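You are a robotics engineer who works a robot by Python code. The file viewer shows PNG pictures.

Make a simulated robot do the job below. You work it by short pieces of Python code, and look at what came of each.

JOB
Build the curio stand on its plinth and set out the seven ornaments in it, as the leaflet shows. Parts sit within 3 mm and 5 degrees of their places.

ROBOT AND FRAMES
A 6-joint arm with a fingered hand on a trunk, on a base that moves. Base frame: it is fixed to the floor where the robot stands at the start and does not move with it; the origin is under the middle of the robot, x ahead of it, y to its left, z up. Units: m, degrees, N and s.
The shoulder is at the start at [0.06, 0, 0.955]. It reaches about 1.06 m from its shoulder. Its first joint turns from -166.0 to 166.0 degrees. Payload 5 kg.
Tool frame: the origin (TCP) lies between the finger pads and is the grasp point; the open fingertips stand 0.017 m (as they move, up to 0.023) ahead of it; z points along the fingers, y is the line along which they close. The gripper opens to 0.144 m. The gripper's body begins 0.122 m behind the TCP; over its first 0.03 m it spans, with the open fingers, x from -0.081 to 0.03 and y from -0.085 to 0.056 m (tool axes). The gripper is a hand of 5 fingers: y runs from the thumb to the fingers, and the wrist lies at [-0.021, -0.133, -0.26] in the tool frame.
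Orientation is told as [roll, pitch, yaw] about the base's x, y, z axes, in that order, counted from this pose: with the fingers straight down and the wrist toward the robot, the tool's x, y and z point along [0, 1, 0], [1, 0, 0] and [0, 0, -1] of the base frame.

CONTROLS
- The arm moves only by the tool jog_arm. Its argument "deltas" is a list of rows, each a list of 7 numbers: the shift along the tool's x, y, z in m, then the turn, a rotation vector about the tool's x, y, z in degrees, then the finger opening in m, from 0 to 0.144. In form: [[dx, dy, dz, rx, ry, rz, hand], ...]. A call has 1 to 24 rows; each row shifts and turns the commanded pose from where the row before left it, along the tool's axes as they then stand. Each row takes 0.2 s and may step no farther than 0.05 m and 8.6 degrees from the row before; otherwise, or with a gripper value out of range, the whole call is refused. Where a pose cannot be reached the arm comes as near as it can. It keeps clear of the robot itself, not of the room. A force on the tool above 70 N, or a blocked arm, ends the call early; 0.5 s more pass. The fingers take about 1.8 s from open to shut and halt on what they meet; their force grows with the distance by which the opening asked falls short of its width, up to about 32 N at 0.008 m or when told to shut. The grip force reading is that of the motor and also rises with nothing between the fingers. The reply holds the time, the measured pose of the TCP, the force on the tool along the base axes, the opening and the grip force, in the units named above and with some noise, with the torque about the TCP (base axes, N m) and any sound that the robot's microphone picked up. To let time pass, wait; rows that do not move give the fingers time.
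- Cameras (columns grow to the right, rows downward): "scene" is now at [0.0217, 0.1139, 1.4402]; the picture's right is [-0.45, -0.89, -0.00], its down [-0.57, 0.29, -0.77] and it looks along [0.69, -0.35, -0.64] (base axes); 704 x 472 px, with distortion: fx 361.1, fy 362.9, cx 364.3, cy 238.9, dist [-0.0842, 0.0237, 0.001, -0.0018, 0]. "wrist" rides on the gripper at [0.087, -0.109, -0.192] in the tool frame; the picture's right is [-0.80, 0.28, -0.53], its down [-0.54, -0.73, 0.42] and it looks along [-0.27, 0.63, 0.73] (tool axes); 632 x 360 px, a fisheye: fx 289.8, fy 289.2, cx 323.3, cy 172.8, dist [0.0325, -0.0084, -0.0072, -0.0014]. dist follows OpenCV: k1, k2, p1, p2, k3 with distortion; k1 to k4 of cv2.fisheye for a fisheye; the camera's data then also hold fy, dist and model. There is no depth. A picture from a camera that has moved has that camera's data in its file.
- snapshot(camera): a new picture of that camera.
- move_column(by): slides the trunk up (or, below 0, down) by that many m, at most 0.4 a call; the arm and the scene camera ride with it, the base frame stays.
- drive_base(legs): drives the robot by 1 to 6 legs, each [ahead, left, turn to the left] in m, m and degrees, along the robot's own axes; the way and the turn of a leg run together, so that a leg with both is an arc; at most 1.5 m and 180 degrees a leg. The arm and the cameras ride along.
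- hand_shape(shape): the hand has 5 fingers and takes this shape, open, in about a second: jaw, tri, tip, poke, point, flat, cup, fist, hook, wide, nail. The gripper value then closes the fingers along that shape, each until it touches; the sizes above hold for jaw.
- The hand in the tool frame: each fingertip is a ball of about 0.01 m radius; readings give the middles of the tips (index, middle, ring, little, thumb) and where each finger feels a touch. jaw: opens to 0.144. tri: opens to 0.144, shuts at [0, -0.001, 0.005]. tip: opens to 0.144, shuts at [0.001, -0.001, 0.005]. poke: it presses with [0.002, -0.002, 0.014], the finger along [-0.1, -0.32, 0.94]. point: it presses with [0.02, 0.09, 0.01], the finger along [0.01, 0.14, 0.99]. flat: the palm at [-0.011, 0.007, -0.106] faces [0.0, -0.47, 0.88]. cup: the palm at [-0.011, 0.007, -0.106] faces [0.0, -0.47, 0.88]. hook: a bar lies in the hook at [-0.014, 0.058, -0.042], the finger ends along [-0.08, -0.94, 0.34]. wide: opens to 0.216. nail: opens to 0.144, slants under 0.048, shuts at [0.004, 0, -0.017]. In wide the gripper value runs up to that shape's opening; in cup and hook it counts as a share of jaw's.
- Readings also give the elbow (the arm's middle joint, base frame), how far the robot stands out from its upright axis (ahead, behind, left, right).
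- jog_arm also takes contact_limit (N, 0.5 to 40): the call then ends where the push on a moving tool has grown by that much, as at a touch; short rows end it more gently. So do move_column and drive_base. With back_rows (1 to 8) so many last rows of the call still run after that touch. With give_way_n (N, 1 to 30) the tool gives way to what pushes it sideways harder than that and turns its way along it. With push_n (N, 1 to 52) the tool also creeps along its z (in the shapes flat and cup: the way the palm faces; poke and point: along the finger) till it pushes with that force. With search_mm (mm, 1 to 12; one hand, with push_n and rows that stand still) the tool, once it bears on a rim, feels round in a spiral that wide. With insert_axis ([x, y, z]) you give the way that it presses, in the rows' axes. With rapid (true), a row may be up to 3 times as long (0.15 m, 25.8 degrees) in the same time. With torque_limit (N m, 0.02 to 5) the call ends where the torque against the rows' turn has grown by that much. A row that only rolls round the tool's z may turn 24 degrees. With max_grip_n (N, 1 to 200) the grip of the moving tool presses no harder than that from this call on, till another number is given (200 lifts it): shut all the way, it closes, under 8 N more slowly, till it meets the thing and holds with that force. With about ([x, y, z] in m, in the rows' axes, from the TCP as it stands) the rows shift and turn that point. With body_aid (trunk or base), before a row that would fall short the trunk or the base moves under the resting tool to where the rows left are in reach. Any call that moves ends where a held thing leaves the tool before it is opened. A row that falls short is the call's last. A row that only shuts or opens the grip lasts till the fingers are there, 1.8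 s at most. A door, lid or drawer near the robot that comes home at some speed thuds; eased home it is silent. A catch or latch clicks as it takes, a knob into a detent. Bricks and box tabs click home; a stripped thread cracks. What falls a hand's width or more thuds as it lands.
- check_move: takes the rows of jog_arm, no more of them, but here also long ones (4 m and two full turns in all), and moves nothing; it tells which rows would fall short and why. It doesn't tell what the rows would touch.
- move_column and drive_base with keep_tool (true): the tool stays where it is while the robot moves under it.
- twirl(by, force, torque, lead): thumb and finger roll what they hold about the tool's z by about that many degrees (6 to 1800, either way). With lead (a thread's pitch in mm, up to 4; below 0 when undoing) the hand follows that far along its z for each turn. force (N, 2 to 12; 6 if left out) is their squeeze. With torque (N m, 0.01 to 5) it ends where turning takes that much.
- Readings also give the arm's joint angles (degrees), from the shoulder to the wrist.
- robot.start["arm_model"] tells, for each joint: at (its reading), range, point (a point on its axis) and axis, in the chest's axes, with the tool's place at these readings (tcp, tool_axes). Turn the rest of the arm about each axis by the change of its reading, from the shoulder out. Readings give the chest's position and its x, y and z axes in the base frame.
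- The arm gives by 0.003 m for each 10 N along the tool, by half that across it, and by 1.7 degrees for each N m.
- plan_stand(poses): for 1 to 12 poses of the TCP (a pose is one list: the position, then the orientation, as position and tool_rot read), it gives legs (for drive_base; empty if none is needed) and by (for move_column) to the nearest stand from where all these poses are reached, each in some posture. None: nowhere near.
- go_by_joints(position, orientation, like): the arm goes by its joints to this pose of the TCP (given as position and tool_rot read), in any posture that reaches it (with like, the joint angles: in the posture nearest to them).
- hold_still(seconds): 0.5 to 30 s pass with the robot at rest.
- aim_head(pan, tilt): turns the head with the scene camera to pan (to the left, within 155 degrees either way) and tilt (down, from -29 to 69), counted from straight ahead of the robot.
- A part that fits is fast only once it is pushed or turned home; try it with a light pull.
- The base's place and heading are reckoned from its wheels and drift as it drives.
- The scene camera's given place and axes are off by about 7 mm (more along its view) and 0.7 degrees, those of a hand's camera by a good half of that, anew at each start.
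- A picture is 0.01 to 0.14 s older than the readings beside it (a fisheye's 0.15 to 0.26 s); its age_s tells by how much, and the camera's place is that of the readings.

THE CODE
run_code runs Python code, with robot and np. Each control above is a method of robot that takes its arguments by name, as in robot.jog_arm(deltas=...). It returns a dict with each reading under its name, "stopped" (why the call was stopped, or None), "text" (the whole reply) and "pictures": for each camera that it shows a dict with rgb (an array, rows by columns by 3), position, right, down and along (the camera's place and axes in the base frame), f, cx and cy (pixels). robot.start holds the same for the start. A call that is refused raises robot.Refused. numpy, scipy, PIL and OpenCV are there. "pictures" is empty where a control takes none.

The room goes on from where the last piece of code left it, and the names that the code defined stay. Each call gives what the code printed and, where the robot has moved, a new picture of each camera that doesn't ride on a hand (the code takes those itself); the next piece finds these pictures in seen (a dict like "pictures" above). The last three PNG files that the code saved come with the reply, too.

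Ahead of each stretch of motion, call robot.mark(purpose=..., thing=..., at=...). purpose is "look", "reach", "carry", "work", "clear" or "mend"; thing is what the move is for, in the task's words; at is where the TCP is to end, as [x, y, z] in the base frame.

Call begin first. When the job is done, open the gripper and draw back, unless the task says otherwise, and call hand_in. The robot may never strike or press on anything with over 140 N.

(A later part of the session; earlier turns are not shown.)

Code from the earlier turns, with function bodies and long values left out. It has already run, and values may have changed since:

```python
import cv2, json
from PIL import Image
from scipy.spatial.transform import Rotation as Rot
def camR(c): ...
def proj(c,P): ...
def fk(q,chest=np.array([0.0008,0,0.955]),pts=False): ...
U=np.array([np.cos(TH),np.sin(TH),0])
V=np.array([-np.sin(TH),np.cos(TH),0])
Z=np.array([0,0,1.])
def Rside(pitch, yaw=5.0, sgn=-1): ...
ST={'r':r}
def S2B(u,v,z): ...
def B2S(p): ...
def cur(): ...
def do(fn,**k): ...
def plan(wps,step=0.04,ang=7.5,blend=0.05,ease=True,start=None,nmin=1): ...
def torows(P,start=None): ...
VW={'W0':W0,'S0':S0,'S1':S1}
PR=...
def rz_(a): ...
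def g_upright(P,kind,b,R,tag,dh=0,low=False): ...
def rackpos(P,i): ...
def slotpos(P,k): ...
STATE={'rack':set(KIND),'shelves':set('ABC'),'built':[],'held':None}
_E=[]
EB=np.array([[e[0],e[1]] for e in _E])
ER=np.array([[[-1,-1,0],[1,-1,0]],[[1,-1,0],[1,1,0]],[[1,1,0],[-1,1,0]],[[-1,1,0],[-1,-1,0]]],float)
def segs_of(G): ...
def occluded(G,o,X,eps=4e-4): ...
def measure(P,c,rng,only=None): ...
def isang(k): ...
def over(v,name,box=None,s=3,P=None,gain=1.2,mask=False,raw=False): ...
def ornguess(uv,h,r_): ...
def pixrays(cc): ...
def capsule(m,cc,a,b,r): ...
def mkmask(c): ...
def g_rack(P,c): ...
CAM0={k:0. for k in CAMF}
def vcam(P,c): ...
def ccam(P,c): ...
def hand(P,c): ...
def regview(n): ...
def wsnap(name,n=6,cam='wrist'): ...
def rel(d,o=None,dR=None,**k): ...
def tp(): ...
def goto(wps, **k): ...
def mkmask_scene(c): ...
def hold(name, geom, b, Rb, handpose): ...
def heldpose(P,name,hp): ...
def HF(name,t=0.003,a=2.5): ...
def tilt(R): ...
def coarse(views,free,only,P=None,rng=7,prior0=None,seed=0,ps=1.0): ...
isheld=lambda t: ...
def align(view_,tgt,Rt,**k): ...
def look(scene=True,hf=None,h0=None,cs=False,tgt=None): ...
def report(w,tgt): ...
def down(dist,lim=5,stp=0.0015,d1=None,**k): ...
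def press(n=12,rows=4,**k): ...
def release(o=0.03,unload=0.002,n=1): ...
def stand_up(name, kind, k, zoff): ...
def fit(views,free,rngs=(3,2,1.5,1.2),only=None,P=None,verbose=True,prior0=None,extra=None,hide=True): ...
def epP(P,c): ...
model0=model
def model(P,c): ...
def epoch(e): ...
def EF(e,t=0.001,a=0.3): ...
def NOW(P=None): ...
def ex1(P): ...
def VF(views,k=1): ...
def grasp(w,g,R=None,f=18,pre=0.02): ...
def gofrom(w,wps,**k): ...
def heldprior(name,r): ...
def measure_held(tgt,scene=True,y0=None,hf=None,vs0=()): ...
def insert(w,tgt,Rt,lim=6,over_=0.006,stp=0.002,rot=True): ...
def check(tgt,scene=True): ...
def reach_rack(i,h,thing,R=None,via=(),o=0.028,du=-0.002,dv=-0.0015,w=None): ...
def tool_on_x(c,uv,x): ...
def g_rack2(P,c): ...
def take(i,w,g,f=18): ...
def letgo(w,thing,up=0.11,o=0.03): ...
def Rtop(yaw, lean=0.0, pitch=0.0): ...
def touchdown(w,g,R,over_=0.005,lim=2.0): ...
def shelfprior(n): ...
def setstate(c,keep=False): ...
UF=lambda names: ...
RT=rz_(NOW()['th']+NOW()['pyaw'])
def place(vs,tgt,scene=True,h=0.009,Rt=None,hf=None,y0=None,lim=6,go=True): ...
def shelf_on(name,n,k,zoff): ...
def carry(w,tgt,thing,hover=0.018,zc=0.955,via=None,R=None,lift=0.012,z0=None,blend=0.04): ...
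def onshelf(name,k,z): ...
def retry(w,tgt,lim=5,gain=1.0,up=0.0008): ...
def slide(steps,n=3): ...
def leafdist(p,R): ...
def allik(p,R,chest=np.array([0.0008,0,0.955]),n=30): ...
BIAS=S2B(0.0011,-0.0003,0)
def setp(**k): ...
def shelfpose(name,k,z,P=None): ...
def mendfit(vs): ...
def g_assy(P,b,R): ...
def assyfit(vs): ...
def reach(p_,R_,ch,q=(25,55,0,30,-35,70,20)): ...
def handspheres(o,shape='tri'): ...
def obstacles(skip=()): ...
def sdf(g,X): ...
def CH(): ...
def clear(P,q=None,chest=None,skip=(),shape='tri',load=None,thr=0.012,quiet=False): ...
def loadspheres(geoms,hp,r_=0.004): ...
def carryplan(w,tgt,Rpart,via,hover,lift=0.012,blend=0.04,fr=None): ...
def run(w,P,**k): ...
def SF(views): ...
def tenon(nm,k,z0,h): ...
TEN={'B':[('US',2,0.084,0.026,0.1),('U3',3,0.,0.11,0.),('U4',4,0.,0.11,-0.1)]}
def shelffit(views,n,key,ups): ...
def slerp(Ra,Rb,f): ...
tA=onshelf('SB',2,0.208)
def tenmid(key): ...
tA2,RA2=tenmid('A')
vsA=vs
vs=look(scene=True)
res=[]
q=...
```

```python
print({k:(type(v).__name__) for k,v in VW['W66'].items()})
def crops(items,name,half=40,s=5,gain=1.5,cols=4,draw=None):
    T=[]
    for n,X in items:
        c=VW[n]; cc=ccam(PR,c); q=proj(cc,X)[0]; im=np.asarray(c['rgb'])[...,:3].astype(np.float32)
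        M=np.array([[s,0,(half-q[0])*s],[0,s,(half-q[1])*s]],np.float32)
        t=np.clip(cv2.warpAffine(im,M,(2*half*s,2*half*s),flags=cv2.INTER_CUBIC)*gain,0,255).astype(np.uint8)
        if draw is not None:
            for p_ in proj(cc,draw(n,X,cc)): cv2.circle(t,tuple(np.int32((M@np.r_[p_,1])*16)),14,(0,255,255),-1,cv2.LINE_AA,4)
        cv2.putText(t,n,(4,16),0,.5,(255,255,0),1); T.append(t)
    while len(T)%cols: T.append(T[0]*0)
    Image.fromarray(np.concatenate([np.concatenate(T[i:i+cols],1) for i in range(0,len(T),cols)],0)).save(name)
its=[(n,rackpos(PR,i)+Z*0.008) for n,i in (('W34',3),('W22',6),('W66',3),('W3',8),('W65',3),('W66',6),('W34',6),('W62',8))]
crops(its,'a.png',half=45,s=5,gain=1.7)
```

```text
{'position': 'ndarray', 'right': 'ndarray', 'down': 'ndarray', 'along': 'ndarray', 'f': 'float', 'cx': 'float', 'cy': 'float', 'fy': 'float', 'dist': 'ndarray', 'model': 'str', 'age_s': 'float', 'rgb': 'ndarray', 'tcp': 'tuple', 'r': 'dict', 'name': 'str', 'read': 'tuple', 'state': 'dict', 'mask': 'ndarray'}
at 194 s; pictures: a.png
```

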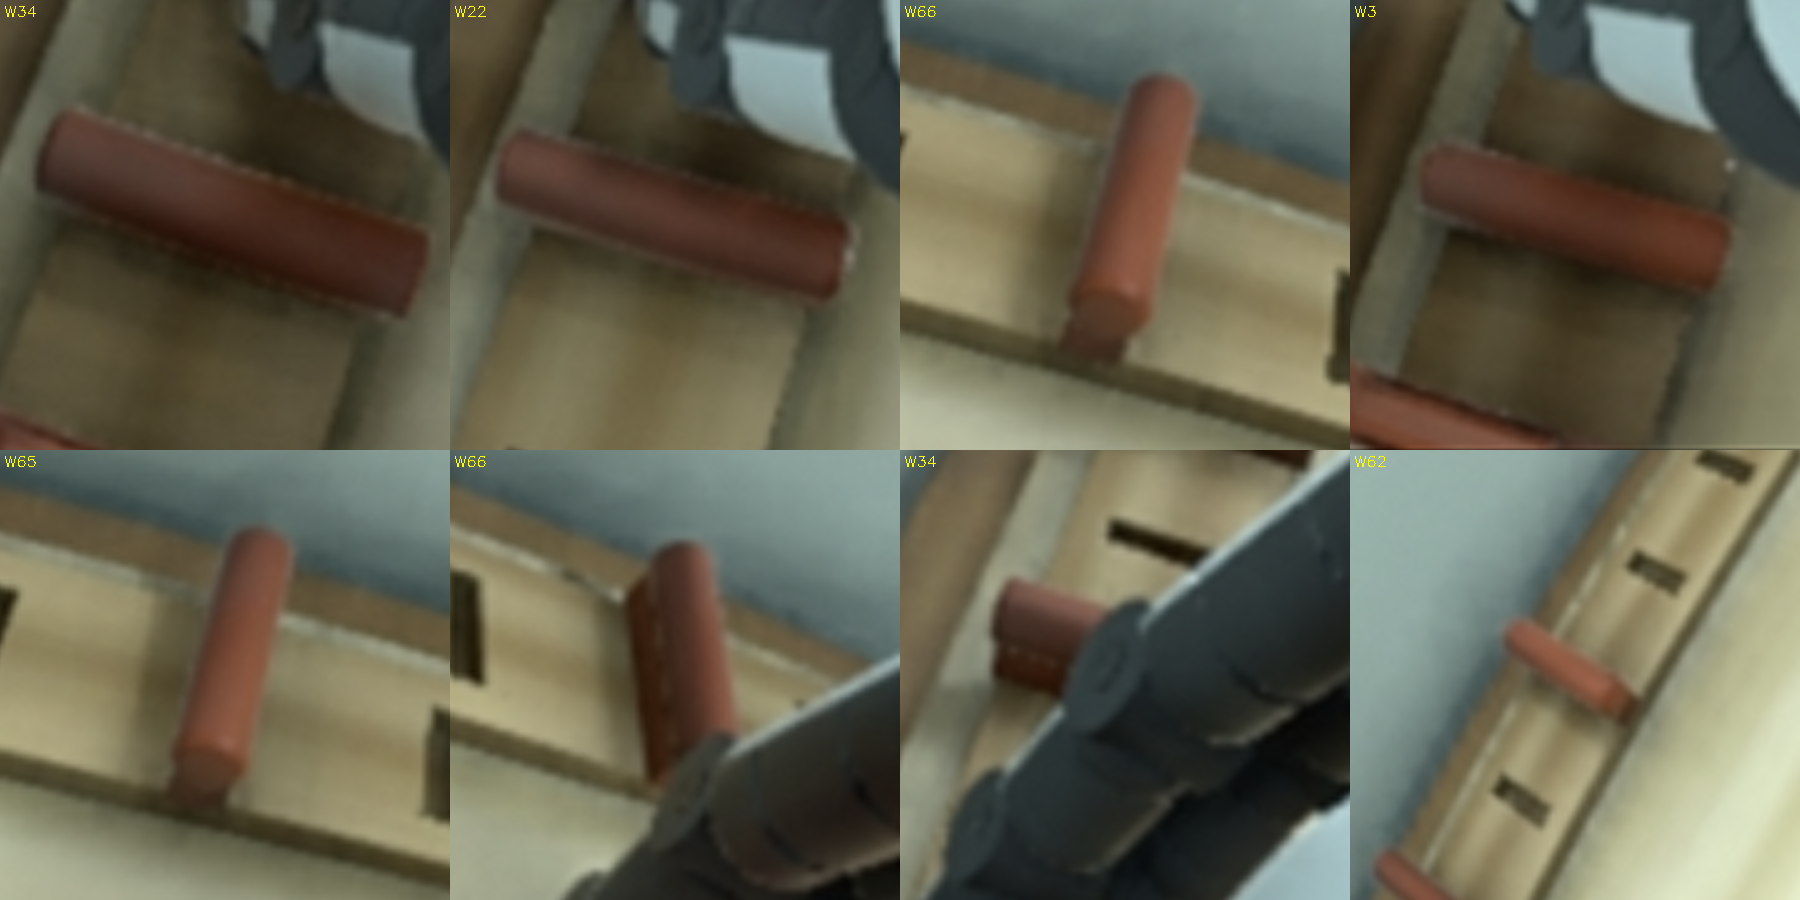

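```python
occluded0=occluded
def g_rev(b,R,prof,tag,c,rims=(0,-1),nr=20,edges=True):
    prof=np.asarray(prof,float); o=c.get('position',b+np.array([-.5,0,.5])); ol=(o-b)@R; rho=np.hypot(ol[0],ol[1]); a0=np.arctan2(ol[1],ol[0])
    z0,r0=prof[:-1,0],prof[:-1,1]; z1,r1=prof[1:,0],prof[1:,1]; s=(r1-r0)/np.maximum(z1-z0,1e-6)
    cs=(r0+s*(ol[2]-z0))/rho; ok=np.abs(cs)<0.985; da=np.arccos(np.clip(cs,-1,1)); S=[]; F=[]
    for sg in (1,-1):
        a=a0+sg*da; S.append(np.stack([np.c_[r0*np.cos(a),r0*np.sin(a),z0],np.c_[r1*np.cos(a),r1*np.sin(a),z1]],1)); F.append(ok)
    a=a0+np.linspace(0,2*np.pi,nr+1); k=1+(1/np.cos(np.pi/nr)-1)*.66
    for i in rims:
        z,r_=prof[i] if np.isscalar(i) else i; X=np.c_[k*r_*np.cos(a),k*r_*np.sin(a),np.full(nr+1,z)]; S.append(np.stack([X[:-1],X[1:]],1)); F.append(np.ones(nr,bool))
    return ('rev',b,R,prof,tag,edges,b+np.concatenate(S)@R.T,np.concatenate(F))
def segs_of(G): return np.concatenate([g[6] if g[0]=='rev' else g[1]+((EB if g[0]=='box' else ER)*g[3])@g[2].T for g in G])
def occluded(G,o,X):
    out=occluded0([g for g in G if g[0]!='rev'],o,X)
    d=o-X; Ln=np.linalg.norm(d,axis=1); d=d/Ln[:,None]
    for g in G:
        if g[0]!='rev': continue
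        pr=g[3]; cen=g[1]+g[2][:,2]*(pr[0,0]+pr[-1,0])/2; rad=np.hypot((pr[-1,0]-pr[0,0])/2,pr[:,1].max()); tc=((cen-X)*d).sum(1); m=np.linalg.norm(X+d*tc[:,None]-cen,axis=1)<rad; m&=tc>-rad
        if not m.any(): continue
        t=np.maximum(tc[m,None]+np.linspace(-rad,rad,90),0); Y=(X[m,None]+d[m,None]*t[...,None]-g[1])@g[2]
        ins=(np.hypot(Y[...,0],Y[...,1])<np.interp(Y[...,2],pr[:,0],pr[:,1])-0.0005)&(Y[...,2]>pr[0,0]+.0004)&(Y[...,2]<pr[-1,0]-.0004); out[m]|=ins.any(1)
    return out
def samples(P,c,sp=2.5):
    G=model(P,c); cc=ccam(P,c); o=cc['position']; S=segs_of(G); idx=[];ts=[];tags=[]; j=0
    for g in G:
        if g[0]=='rev':
            n_=len(g[6])
            if g[5]:
                l=np.linalg.norm(proj(cc,g[6][:,0])-proj(cc,g[6][:,1]),axis=1)
                for e in np.where(g[7]&(l>0.4)&(l<1000))[0]:
                    n=int(max(1,l[e]/sp)); idx+=[j+e]*n; ts+=list((np.arange(n)+.5)/n); tags+=[g[4]]*n
            j+=n_; continue
        for e in range(12 if g[0]=='box' else 4):
            ok=g[5]
            if g[0]=='box':
                _,_,a,sa,b,sb=_E[e]; ol=(o-g[1])@g[2]; ok=ok and (ol[a]*sa>g[3][a] or ol[b]*sb>g[3][b])
            else: ok=ok and (o-g[1])@g[2][:,2]>0
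            if ok:
                uv=proj(cc,np.linspace(S[j,0],S[j,1],4)); l=np.linalg.norm(np.diff(uv,axis=0),axis=1).sum()
                if 3.5<l<3000:
                    n=int(min(60,max(1,(l-3)/sp))); t=np.linspace(1.7/l,1-1.7/l,n) if n>1 else [.5]; idx+=[j]*n; ts+=list(t); tags+=[g[4]]*n
            j+=1
    idx=np.array(idx); ts=np.array(ts); tags=np.array(tags); X=S[idx,0]+(S[idx,1]-S[idx,0])*ts[:,None]
    uv=proj(cc,X); H,Wd=c['mask'].shape; q=(X-o)@camR(cc)
    ok=(uv[:,0]>0)&(uv[:,0]<Wd-1)&(uv[:,1]>0)&(uv[:,1]<H-1)&(q[:,2]>0.3*np.linalg.norm(q,axis=1))
    ok[ok]=c['mask'][np.int32(uv[ok,1]+.5),np.int32(uv[ok,0]+.5)]==0
    ok[ok]=~occluded(G,o,X[ok])
    idx,ts,tags,X,uv=idx[ok],ts[ok],tags[ok],X[ok],uv[ok]
    tg=proj(cc,X+(S[idx,1]-S[idx,0])*1e-3)-uv; tg/=np.linalg.norm(tg,axis=1)[:,None]
    return dict(idx=idx,t=ts,tag=tags,uv=uv,n=np.c_[-tg[:,1],tg[:,0]],tg=tg)
PR.update(cR=0.007,cL=0.056,cH=0.018,cB=0.013)
CURC=[{}]
g_upright0=g_upright
def g_upright(P,kind,b,R,tag,dh=0,low=False):
    if kind!='C': return g_upright0(P,kind,b,R,tag,dh,low)
    G=[('box',b+R[:,2]*P['cB']/2,R,np.array([P['W'],P['T'],P['cB']])/2,tag,True),
       ('box',b+R[:,2]*P['cH'],R,np.array([P['cL']*.96,P['cR']*1.3,P['cR']*1.3])/2,tag+'i',False),
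       g_rev(b+R[:,2]*P['cH'],R[:,[1,2,0]],[(-P['cL']/2,P['cR']),(P['cL']/2,P['cR'])],tag+'r',CURC[0],nr=12)]
    if low: G.append(('box',b-R[:,2]*(P['TH']/2),R,np.array([P['TL'],P['TW'],P['TH']])/2,tag+'b',True))
    return G
def model(P,c):
    CURC[0]=c; return model0(epP(P,c),c)
def overc(items,name,half=45,s=5,gain=1.6,cols=4,dots=True):
    T=[]
    for n,X in items:
        c=VW[n]; cc=ccam(PR,c); q=proj(cc,X)[0]; im=np.asarray(c['rgb'])[...,:3].astype(np.float32)
        M=np.array([[s,0,(half-q[0])*s],[0,s,(half-q[1])*s]],np.float32)
        t=np.clip(cv2.warpAffine(im,M,(2*half*s,2*half*s),flags=cv2.INTER_CUBIC)*gain,0,255).astype(np.uint8)
        if dots:
            for p_ in samples(PR,c,2.0)['uv']: cv2.circle(t,tuple(np.int32((M@np.r_[p_,1])*16)),14,(0,255,255),-1,cv2.LINE_AA,4)
        cv2.putText(t,n,(4,16),0,.5,(255,255,0),1); T.append(t)
    while len(T)%cols: T.append(T[0]*0)
    Image.fromarray(np.concatenate([np.concatenate(T[i:i+cols],1) for i in range(0,len(T),cols)],0)).save(name)
overc(its,'a.png')
```

```text
at 194 s; pictures: a.png
```

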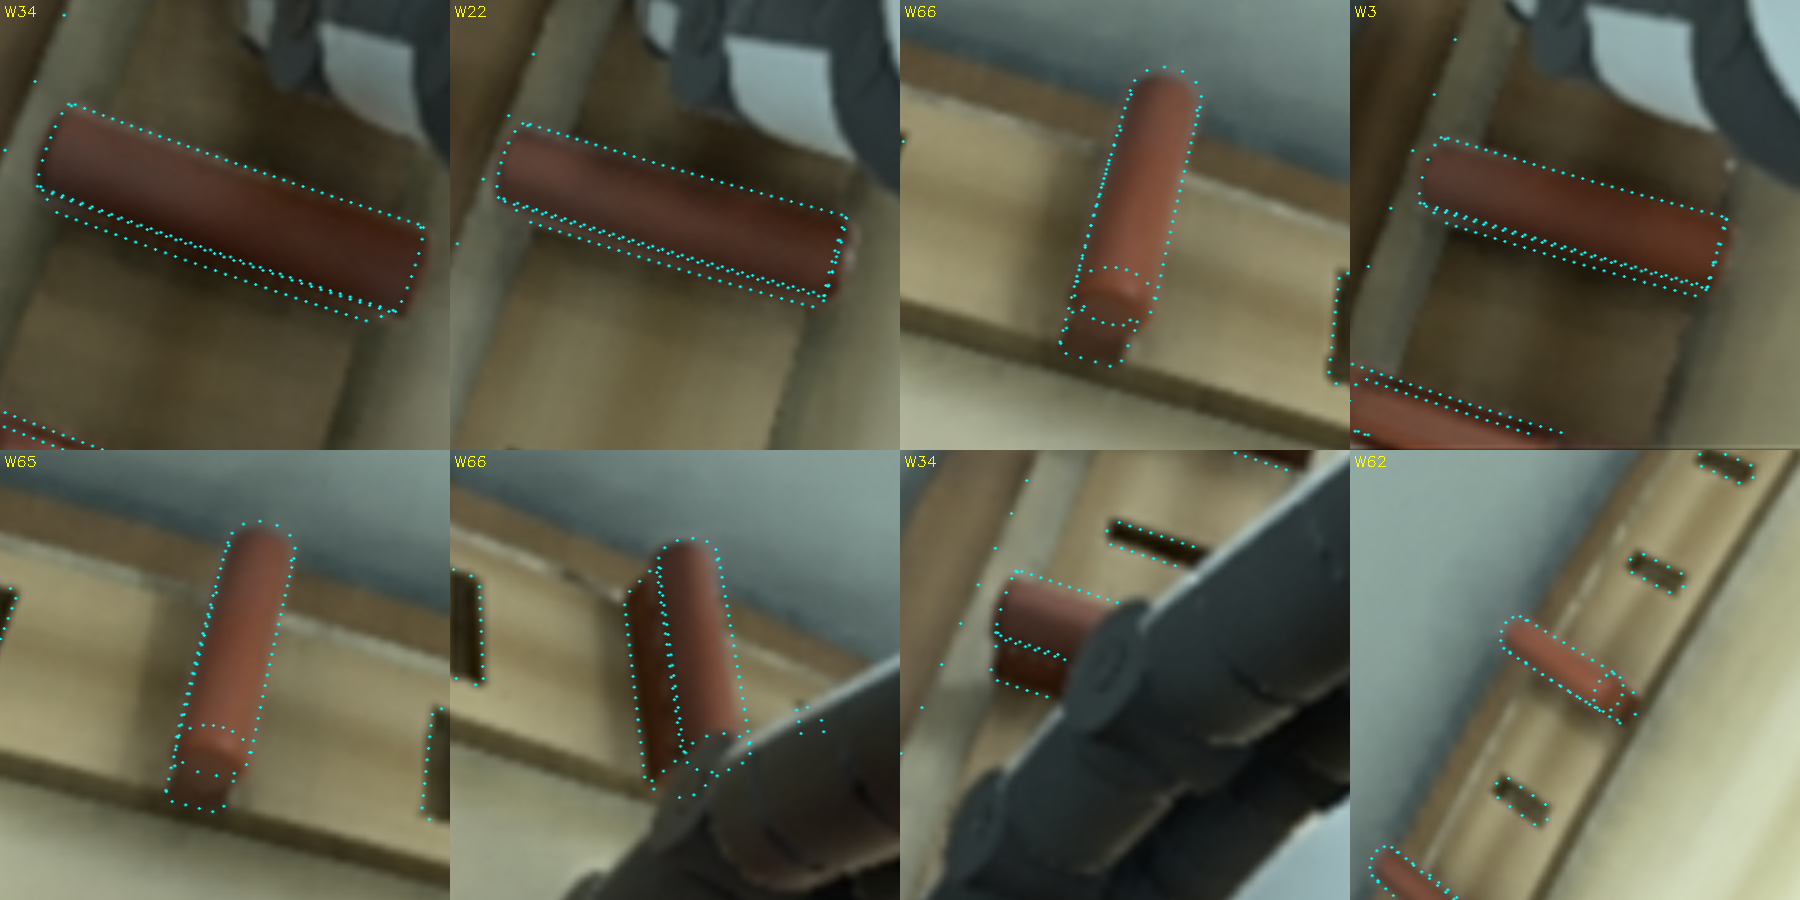

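```python
cv=['W34','W33','W22','W23','W66','W65','W3','W4','W62']
cf={'cR':.001,'cL':.003,'cH':.003,**{k+str(i):.0004 for k in ('du','dv') for i in (3,6,8)}}
PR['cH']=0.0165; PR['cL']=0.058; PR['cR']=0.0067; PR['cB']=0.012
fit(cv,{**cf,**VF(cv)},rngs=(2,1.5,1.2,1),prior0={**CAM0,**{k+str(i):0. for k in ('du','dv') for i in (3,6,8)}})
overc(its,'a.png')
```

```text
W34:903/0.34 W33:944/0.36 W22:592/0.24 W23:543/0.25 W66:383/0.44 W65:369/0.35 W3:291/0.27 W4:201/0.26 W62:392/0.25 extra  cR 6.7±0.1, cL 58.6±0.1, cH 15.2±0.2, du3 0.2±0.1, du6 0.3±0.1, du8 0.2±0.1, dv3 0.0±0.1, dv6 0.0±0.1, dv8 0.1±0.2
at 194 s; pictures: a.png
```

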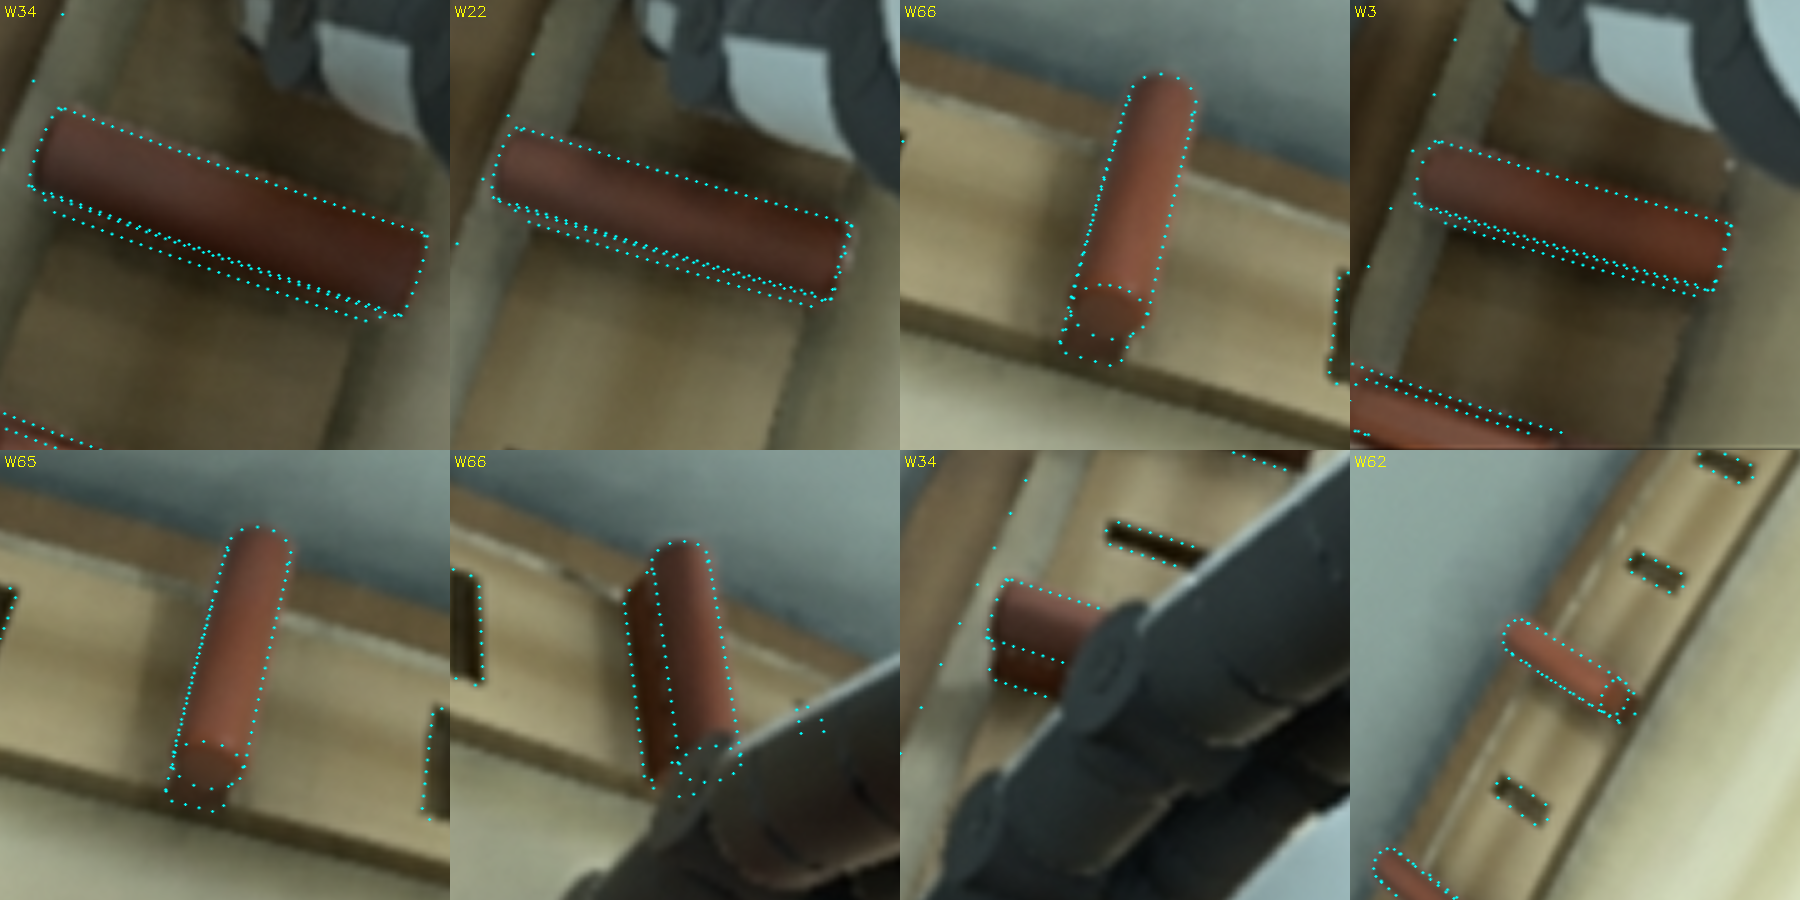

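```python
w=vs[0]; ph,Rh=hand(PR,VW[w])
shelf_on('SA','A',2,lambda P:0.208)
PR['SAx']=0.0; PR['SAy']=-0.0008; PR['SAz_a']=-0.4
q0=np.array(ST['r']['joint angles'])
qr=np.array([-14.5,54.3,0,68.1,-76.4,57.8,134.5]); qp=np.array([35,2,0,126.8,-75,12,125.])
for pit in (22,25,28):
    R=Rside(pit,PR['th']); print('pitch',pit)
    for i in (8,6,3): clear([(rackpos(PR,i)+Z*0.019,R,0.03)],q=qr,shape='tip',thr=0.025,skip=('r%d'%i,'r%di'%i,'table'))
    for k,z in ((4,0.124),(3,0.208),(1,0.208)): clear([(slotpos(NOW(),k)+Z*(z+0.019),R,0.03)],q=qp,shape='tip',thr=0.03)
```

```text
pitch 22
n 1 ik err 0.0000 q end [-25  76   0  65 -39   4 118] q4 64..64 q6 4..4 max step 0 | indextip/rack 1@0, thumbtip/rack 2@0, index/rack 5@0, thumb/rack 6@0, indextip/table 10@0, thumbtip/table 10@0, index/table 14@0, thumb/table 15@0, cam/wall 24@0
n 1 ik err 0.0000 q end [-33  71   0  74 -44   7 128] q4 74..74 q6 6..6 max step 0 | indextip/rack 1@0, thumbtip/rack 2@0, index/rack 5@0, thumb/rack 6@0, indextip/table 10@0, thumbtip/table 10@0, index/table 14@0, thumb/table 15@0, cam/wall 23@0
n 1 ik err 0.0000 q end [-45  70   0  75 -47  16 134] q4 74..74 q6 16..16 max step 0 | indextip/rack 1@0, thumbtip/rack 2@0, index/rack 5@0, thumb/rack 6@0, indextip/table 10@0, thumbtip/table 10@0, index/table 14@0, thumb/table 15@0, cam/wall 23@0
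n 1 ik err 0.0000 q end [  5  23   0 132 -28 -30 109] q4 131..131 q6 -29..-29 max step 0 | thumbtip/SB 2@0, thumb/SB 6@0, indextip/SB 10@0, index/SB 10@0, thumb/SA 20@0, indextip/U4t 23@0, index/U4t 23@0, thumbtip/U4t 24@0, thumb/U4t 24@0, indextip/U4 25@0, index/U4 25@0, thumbtip/U4 26@0, thumb/U4 26@0
n 1 ik err 0.0000 q end [ -5   8   0 138 -28 -16 106] q4 138..138 q6 -15..-15 max step 0 | thumbtip/SA 2@0, thumb/SA 6@0, indextip/SA 9@0, index/SA 9@0, indextip/UMt 23@0, index/UMt 23@0, thumbtip/UMt 24@0, thumb/UMt 24@0, indextip/UM 24@0, index/UM 25@0, thumbtip/UM 26@0, thumb/UM 27@0
n 1 ik err 0.0440 q end [-32  -4   0 147 -44   4 129] q4 147..147 q6 4..4 max step 0 | indextip/SA 1@0, index/SA 5@0, thumbtip/SA 11@0, thumb/SA 11@0, indextip/UTt 23@0, index/UTt 23@0, thumbtip/UTt 24@0, thumb/UTt 24@0, indextip/UT 25@0, index/UT 25@0, thumbtip/UT 26@0, thumb/UT 27@0
pitch 25
n 1 ik err 0.0000 q end [-25  73   0  71 -41  -1 125] q4 70..70 q6 -1..-1 max step 0 | indextip/rack 2@0, thumbtip/rack 2@0, index/rack 5@0, thumb/rack 6@0, indextip/table 10@0, thumbtip/table 10@0, index/table 14@0, thumb/table 15@0
n 1 ik err 0.0000 q end [-33  68   0  79 -46   2 135] q4 79..79 q6 1..1 max step 0 | indextip/rack 2@0, thumbtip/rack 2@0, index/rack 5@0, thumb/rack 6@0, indextip/table 10@0, thumbtip/table 10@0, index/table 14@0, thumb/table 15@0
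n 1 ik err 0.0000 q end [-45  68   0  80 -49  12 141] q4 79..79 q6 11..11 max step 0 | indextip/rack 2@0, thumbtip/rack 2@0, index/rack 5@0, thumb/rack 6@0, indextip/table 10@0, thumbtip/table 10@0, index/table 14@0, thumb/table 15@0
n 1 ik err 0.0000 q end [  6  23   0 134 -28 -34 113] q4 133..133 q6 -34..-34 max step 0 | thumbtip/SB 2@0, thumb/SB 6@0, indextip/SB 10@0, index/SB 10@0, thumb/SA 20@0, indextip/U4t 23@0, index/U4t 23@0, thumbtip/U4t 24@0, thumb/U4t 24@0, indextip/U4 25@0, index/U4 26@0, thumbtip/U4 26@0, thumb/U4 26@0, thumb/UM 30@0
n 1 ik err 0.0000 q end [ -4   7   0 140 -27 -20 109] q4 140..140 q6 -20..-20 max step 0 | thumbtip/SA 2@0, thumb/SA 6@0, indextip/SA 9@0, index/SA 9@0, indextip/UMt 23@0, index/UMt 23@0, thumbtip/UMt 24@0, thumb/UMt 24@0, indextip/UM 25@0, index/UM 25@0, thumbtip/UM 26@0, thumb/UM 27@0
n 1 ik err 0.0772 q end [-32  -6   0 147 -45   1 133] q4 147..147 q6 1..1 max step 0 | indextip/SA 2@0, index/SA 5@0, thumbtip/SA 11@0, thumb/SA 11@0, indextip/UTt 23@0, index/UTt 23@0, thumbtip/UTt 24@0, thumb/UTt 24@0, indextip/UT 25@0, index/UT 26@0, thumbtip/UT 26@0, thumb/UT 27@0
pitch 28
n 1 ik err 0.0000 q end [-25  71   0  76 -43  -7 133] q4 76..76 q6 -6..-6 max step 0 | thumbtip/rack 2@0, indextip/rack 2@0, index/rack 6@0, thumb/rack 6@0, thumbtip/table 10@0, indextip/table 10@0, index/table 14@0, thumb/table 15@0
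n 1 ik err 0.0000 q end [-33  67   0  83 -49  -2 142] q4 83..83 q6 -2..-2 max step 0 | thumbtip/rack 2@0, indextip/rack 2@0, index/rack 6@0, thumb/rack 6@0, thumbtip/table 10@0, indextip/table 10@0, index/table 14@0, thumb/table 15@0
n 1 ik err 0.0000 q end [-45  66   0  84 -52   8 148] q4 84..84 q6 7..7 max step 0 | thumbtip/rack 2@0, indextip/rack 2@0, index/rack 6@0, thumb/rack 6@0, thumbtip/table 10@0, indextip/table 10@0, index/table 14@0, thumb/table 15@0
n 1 ik err 0.0000 q end [  7  22   0 136 -30 -39 118] q4 135..135 q6 -38..-38 max step 0 | thumbtip/SB 2@0, thumb/SB 6@0, indextip/SB 10@0, index/SB 10@0, thumb/SA 20@0, indextip/U4t 23@0, index/U4t 23@0, thumbtip/U4t 24@0, thumb/U4t 24@0, indextip/U4 25@0, index/U4 26@0, thumbtip/U4 26@0, thumb/U4 27@0, thumb/UM 30@0
n 1 ik err 0.0000 q end [ -3   6   0 142 -27 -24 113] q4 142..142 q6 -24..-24 max step 0 | thumbtip/SA 2@0, thumb/SA 6@0, indextip/SA 9@0, index/SA 9@0, indextip/UMt 23@0, index/UMt 23@0, thumbtip/UMt 24@0, thumb/UMt 24@0, indextip/UM 25@0, index/UM 26@0, thumbtip/UM 27@0, thumb/UM 27@0
n 1 ik err 0.1128 q end [-31  -9   0 147 -46  -2 137] q4 147..147 q6 -1..-1 max step 0 | indextip/SA 2@0, index/SA 6@0, thumbtip/SA 11@0, thumb/SA 11@0, indextip/UTt 23@0, index/UTt 23@0, thumbtip/UTt 24@0, thumb/UTt 24@0, indextip/UT 25@0, index/UT 26@0, thumbtip/UT 26@0, thumb/UT 27@0
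at 194 s; pictures: none, as the robot has not moved
```

```python
q0=np.array(robot.start['arm_model']['at'])
print(B2S(fk(ST['r']['joint angles'],CH())[0]-cur()[0]))
for pit in (22,26):
    R=Rside(pit,PR['th']); print('pitch',pit)
    for i in (8,6,3): clear([(rackpos(PR,i)+Z*0.019,R,0.03)],q=qr,shape='tip',thr=0.025,skip=('r%d'%i,'r%di'%i,'rack'))
    for k,z in ((4,0.124),(3,0.208),(1,0.208)): clear([(slotpos(NOW(),k)+Z*(z+0.019),R,0.03)],q=qp,shape='tip',thr=0.021)
```

```text
[0.0001 0.0013 0.0015]
pitch 22
n 1 ik err 0.0000 q end [  9  69   0  41 -58  56  91] q4 41..41 q6 56..56 max step 0 | indextip/table 10@0, thumbtip/table 10@0, index/table 14@0, thumb/table 15@0, cam/wall 24@0
n 1 ik err 0.0000 q end [  2  64   0  51 -63  59 101] q4 50..50 q6 58..58 max step 0 | indextip/table 10@0, thumbtip/table 10@0, index/table 14@0, thumb/table 15@0, cam/wall 23@0
n 1 ik err 0.0000 q end [-10  63   0  51 -66  68 108] q4 51..51 q6 67..67 max step 0 | indextip/table 10@0, thumbtip/table 10@0, index/table 14@0, thumb/table 15@0, cam/wall 23@0
n 1 ik err 0.0000 q end [ 40  17   0 108 -47  22  82] q4 108..108 q6 22..22 max step 0 | thumbtip/SB 2@0, thumb/SB 6@0, indextip/SB 10@0, index/SB 10@0, thumb/SA 20@0
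n 1 ik err 0.0000 q end [ 30   1   0 115 -47  36  80] q4 114..114 q6 36..36 max step 0 | thumbtip/SA 2@0, thumb/SA 6@0, indextip/SA 9@0, index/SA 9@0
n 1 ik err 0.0000 q end [  3 -11   0 127 -63  56 103] q4 126..126 q6 56..56 max step 0 | indextip/SA 1@0, index/SA 5@0, thumbtip/SA 11@0, thumb/SA 11@0
pitch 26
n 1 ik err 0.0000 q end [ 10  65   0  49 -60  49 101] q4 49..49 q6 48..48 max step 0 | indextip/table 10@0, thumbtip/table 10@0, index/table 14@0, thumb/table 15@0
n 1 ik err 0.0000 q end [  2  61   0  57 -66  52 111] q4 57..57 q6 52..52 max step 0 | indextip/table 10@0, thumbtip/table 10@0, index/table 14@0, thumb/table 15@0
n 1 ik err 0.0000 q end [-10  61   0  58 -69  62 117] q4 57..57 q6 62..62 max step 0 | indextip/table 10@0, thumbtip/table 10@0, index/table 14@0, thumb/table 15@0
n 1 ik err 0.0000 q end [ 41  16   0 111 -48  16  88] q4 110..110 q6 16..16 max step 0 | thumbtip/SB 2@0, thumb/SB 6@0, indextip/SB 10@0, index/SB 10@0, thumb/SA 20@0
n 1 ik err 0.0000 q end [ 31   0   0 118 -46  30  84] q4 117..117 q6 30..30 max step 0 | thumbtip/SA 2@0, thumb/SA 6@0, indextip/SA 9@0, index/SA 9@0
n 1 ik err 0.0000 q end [  3 -13   0 130 -65  52 109] q4 130..130 q6 51..51 max step 0 | indextip/SA 2@0, index/SA 5@0, thumbtip/SA 11@0, thumb/SA 11@0
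at 194 s; pictures: none, as the robot has not moved
```

```python
R24=Rside(24,PR['th'])
robot.mark(purpose='clear',thing='top shelf',at=[float(x) for x in ph+Z*0.06])
p,R=cur(); ST['o']=0.076
r=do(robot.jog_arm,deltas=torows([(p,R,0.076),(p+Z*0.015,R,0.076),(p+Z*0.045,R,0.076),(p+Z*0.06+U*0.005,R,0.076)]))
g8=rackpos(PR,8)+Z*0.0185+V*-0.0005
robot.mark(purpose='reach',thing='cap',at=[float(x) for x in g8])
r=do(robot.hand_shape,shape='tip'); ST['o']=r['opening']; print(r['fingertips'],r['opening'])
vs=look(scene=True); w=vs[0]; ph,Rh=hand(PR,VW[w])
sa={'SAx':.001,'SAy':.001,'SAz_a':0.6}
fit(vs,{**sa,**VF([w]),**SF([vs[1]])},rngs=(1.5,1.2,1),prior0={**CAM0,**{k:0. for k in sa}})
wps=[(S2B(0.70,-0.32,1.10),slerp(Rh,R24,0.5),0.07),(g8-U*0.035+Z*0.09,R24,0.03),(g8+Z*0.02,R24,0.03)]
P=plan(wps,blend=0.05,start=(ph,Rh)); clear(P,shape='tip',thr=0.025)
over(w,'a.png',(100,60,560,360),2,raw=True,gain=1.3)
```

```text
t 196.2 stop None S [ 0.5337 -0.2933  1.1344] rot [-0.4, 0.3, 4.6] F [-0.2, -0.1, 0.4] T [-0.01, -0.03, -0.03] open 0.0762 grip 0.0 q [37.0, 2.0, 0.0, 103.1, 15.4, 58.3, -72.4]
    {"joints allow a turn about the tool's z of": [170.0, -80.0]}
t 197.1 stop None S [ 0.5336 -0.2934  1.1339] rot [-0.4, 0.3, 4.6] F [0.3, 0.0, 0.5] T [-0.01, 0.0, -0.01] open 0.1379 grip 0.2 q [37.0, 2.0, 0.0, 103.2, 15.5, 58.3, -72.4]
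[[0.0007, 0.0806, 0.0039], [-0.0129, -0.0056, -0.0605], [-0.0355, -0.0096, -0.0783], [-0.0519, -0.0118, -0.0874], [-0.0003, -0.0826, 0.0031]] 0.1379
W71:671/0.27 extra  
W71:673/0.27 S71:791/0.22 extra  SAx -0.4±0.2, SAy -0.6±0.2, SAz_a -0.45±0.12
n 16 ik err 0.0000 q end [  9  65   0  46 -58  54  94] q4 45..102 q6 29..55 max step 18 | thumbtip/r8i 17@15, thumb/r8i 17@15, indextip/r8i 17@15, index/r8i 17@15, indextip/r8 21@15, index/r8 21@15, thumbtip/r8 21@15, thumb/r8 21@15, indextip/rack 21@15, thumbtip/rack 21@15, thumbtip/SA 23@3, index/rack 25@15
at 199 s; pictures: scene, a.png
```

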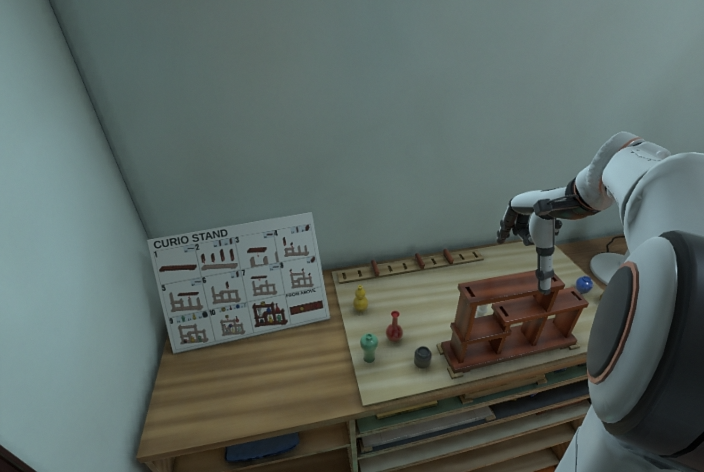

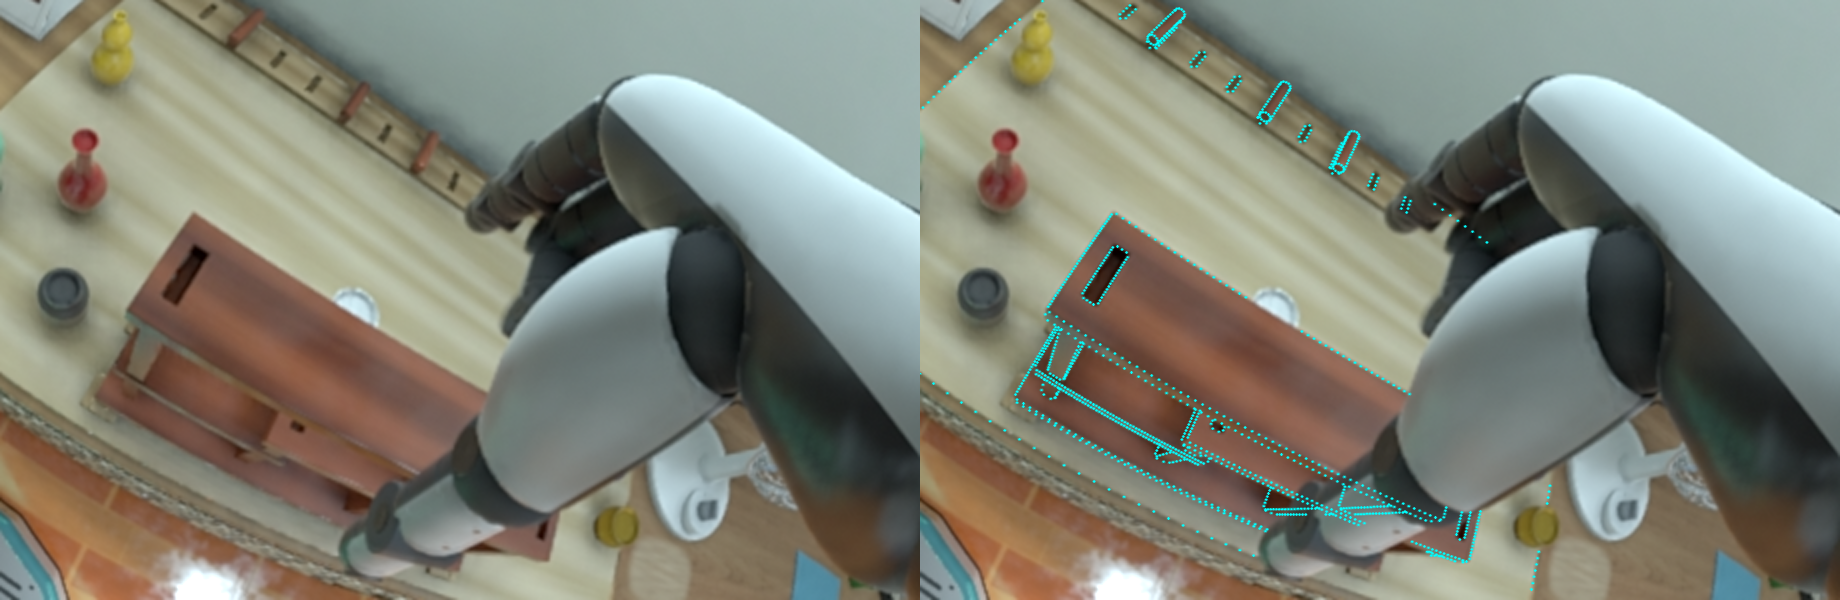

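```python
wps=[(S2B(0.70,-0.32,1.115),slerp(Rh,R24,0.5),0.06),(g8-U*0.035+Z*0.09,R24,0.03),(g8+Z*0.018,R24,0.03)]
P=plan(wps,blend=0.05,start=(ph,Rh))
r=run(w,P)
vs=look(scene=False); w=vs[0]; p,Rh=hand(PR,VW[w]); print('hand - aim',np.round(B2S(p-g8)*1e3,1),np.round(B2S(np.degrees(Rot.from_matrix(Rh@R24.T).as_rotvec())),2),r['fingertips'])
over(w,'a.png',(220,150,400,360),4,raw=True,gain=1.6)
```

```text
t 204.6 stop None S [ 0.8987 -0.3213  0.8833] rot [23.9, 0.3, -84.7] F [0.3, 0.8, 0.5] T [-0.04, 0.02, 0.01] open 0.0303 grip 0.1 q [9.5, 65.5, 0.0, 45.5, -58.1, 53.3, 94.4]
    {"joints allow a turn about the tool's z of": [10.0, -40.0]}
W72:283/0.37 extra  
hand - aim [ 1.   2.2 15.8] [0.24 0.46 0.12] [[0.0001, 0.0241, 0.0056], [-0.012, -0.0054, -0.0669], [-0.0361, -0.0098, -0.0787], [-0.0519, -0.0118, -0.0874], [0.0, -0.026, 0.0036]]
at 205 s; pictures: scene, a.png
```

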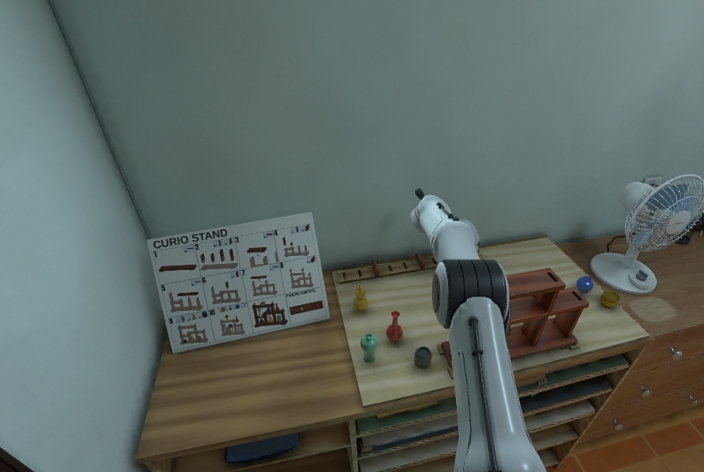

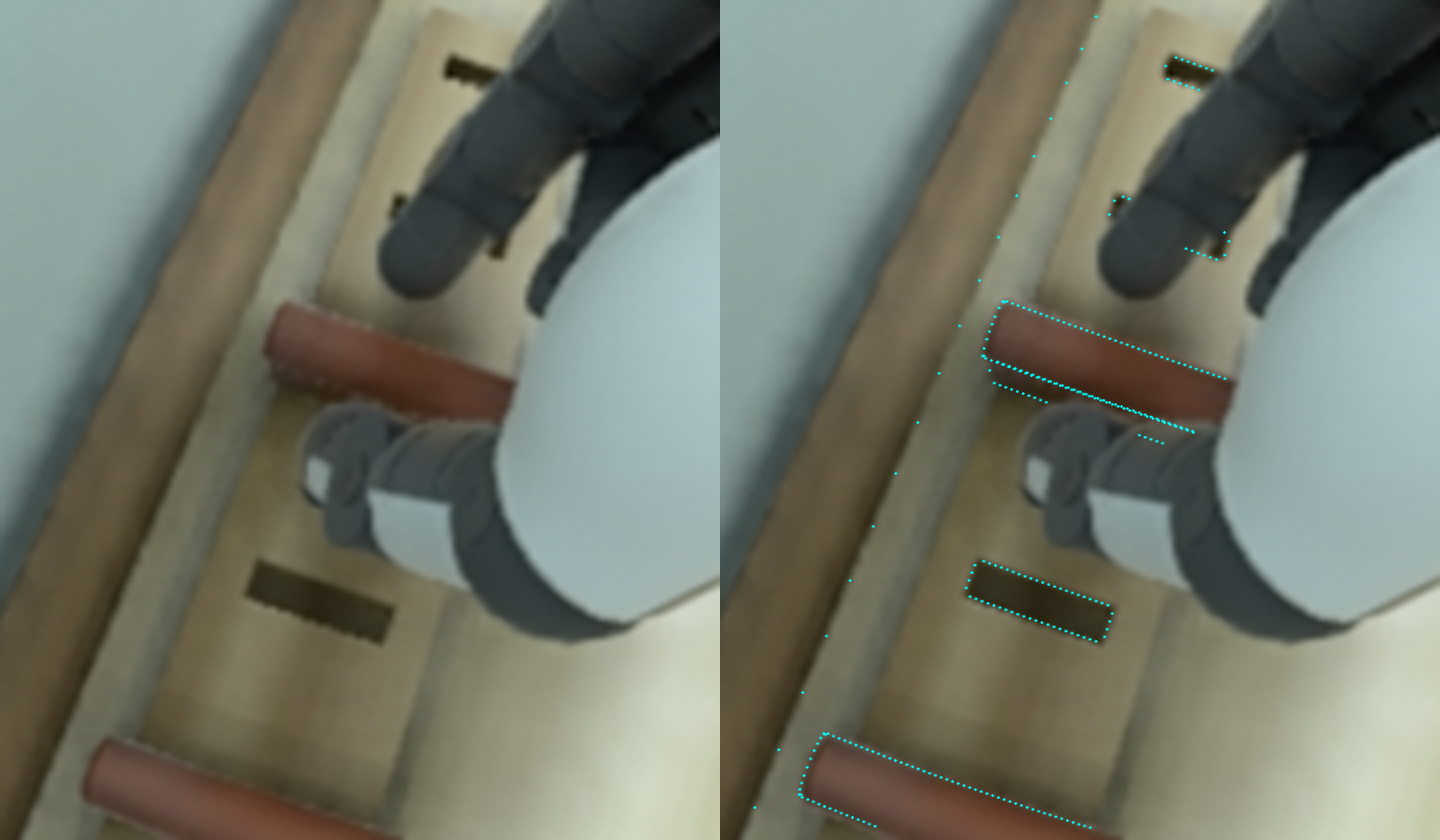

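```python
g8=rackpos(PR,8)+Z*0.0175+V*-0.001+U*-0.002
w=touchdown(w,g8,R24,over_=0.005,lim=2.0)
over(w,'a.png',(220,150,400,360),4,raw=True,gain=1.6)
```

```text
t 206.5 stop stopped in row 7: the force on the tool changed by as much as was asked; the commanded pose now lies on the row's line, as far along as the tool got S [ 0.8937 -0.3219  0.8659] rot [24.3, 0.1, -84.7] F [-0.2, -0.3, 0.7] T [0.03, -0.01, 0.01] open 0.0306 grip 0.1 q [9.7, 65.4, 0.0, 48.3, -59.4, 50.4, 98.2]
    {'touch': [None, None, None, None, [-0.0091, -0.0286, 0.0161]], "joints allow a turn about the tool's z of": [10.0, -40.0], 'stopped in row 7': "the force on the tool changed by as much as was asked; the commanded pose now lies on the row's line, as far along as the tool got"}
W73:294/0.29 extra  
hand - aim [-0.9  0.9 -0.1] [ 0.03 -0.2   0.19] [[0.0001, 0.0241, 0.0056], [-0.012, -0.0054, -0.0669], [-0.0361, -0.0098, -0.0787], [-0.0519, -0.0118, -0.0874], [0.0, -0.026, 0.0036]]
at 207 s; pictures: scene, a.png
```

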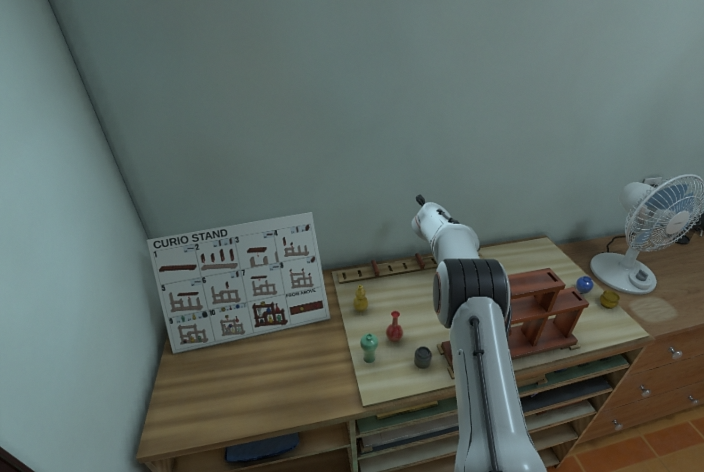

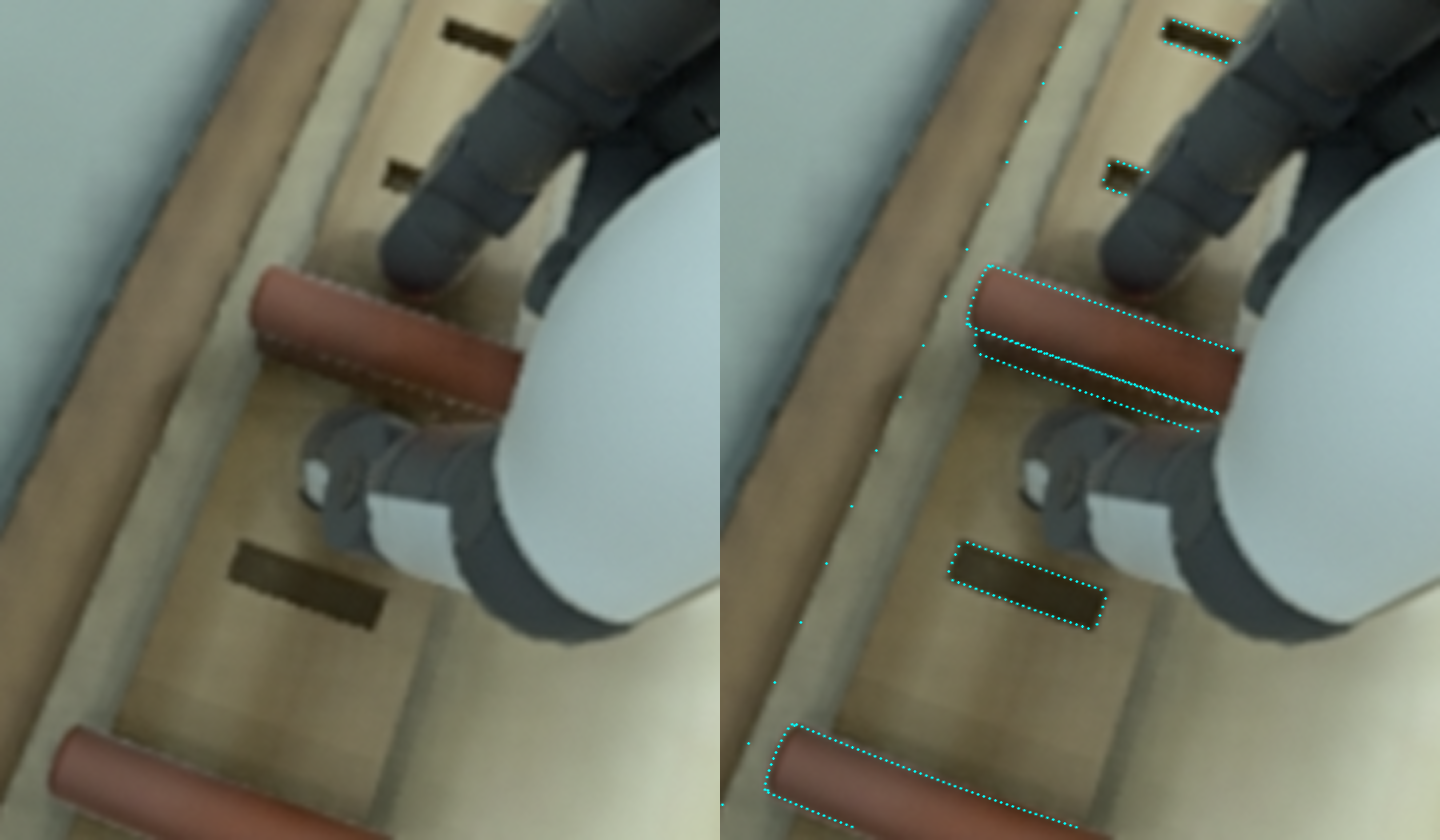

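```python
gc=rackpos(PR,8)+Z*0.019+V*-0.001+U*-0.002
w,r=take(8,w,gc,f=14)
over(w,'a.png',(220,150,400,360),4,raw=True,gain=1.6)
ph,Rh=hand(PR,VW[w]); print(np.round(B2S(ph-gc)*1e3,1))
b,Rb=heldpose(PR,'h8',(ph,Rh)); L=loadspheres(STATE['held'](PR,{'name':w}),(ph,Rh))
tc=onshelf('SB',4,0.124)
P=carryplan(w,tc+BIAS,RT,[b+Z*0.07-U*0.01,S2B(0.70,-0.48,1.03),tc+Z*0.055],0.014); clear(P,shape='tip',load=L,thr=0.025)
```

```text
t 209.2 stop None S [ 0.8962 -0.3248  0.8675] rot [24.3, 0.1, -84.7] F [0.5, 1.3, -0.3] T [0.04, 0.0, 0.0] open 0.0113 grip 13.7 q [9.9, 65.5, 0.0, 47.9, -59.2, 50.6, 97.7]
    {'mean force': [-0.18, 0.83, -0.13], 'touch': [[0.002, 0.0053, 0.0062], None, None, None, [-0.0007, -0.0105, 0.0052]], "joints allow a turn about the tool's z of": [10.0, -40.0]}
   tips [[0.0029, 0.0121, 0.0044], [-0.0117, -0.0045, -0.0826], [-0.0354, -0.0066, -0.0925], [-0.0529, -0.0064, -0.0996], [0.0002, -0.0179, 0.0044]]
W74:231/0.26 extra  
in hand [ 0.0024  0.0015 -0.0186]
[-0.4 -0.5 -0.4]
n 17 ik err 0.0000 q end [ 41  15   0 109 -43  20  80] q4 46..108 q6 20..53 max step 6 | load/rack -3@0, indextip/rack 5@0, thumbtip/rack 5@0, load/table 6@0, load/SB 8@16, index/rack 9@0, thumb/rack 10@0, indextip/table 13@0, thumbtip/table 13@0, indextip/SB 15@16, thumbtip/SB 15@16, load/U4t 17@16, index/table 17@0, thumb/table 18@0, index/SB 19@16, thumb/SB 20@16, load/U4 22@16, load/wall 24@0
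at 209 s; pictures: scene, a.png
```

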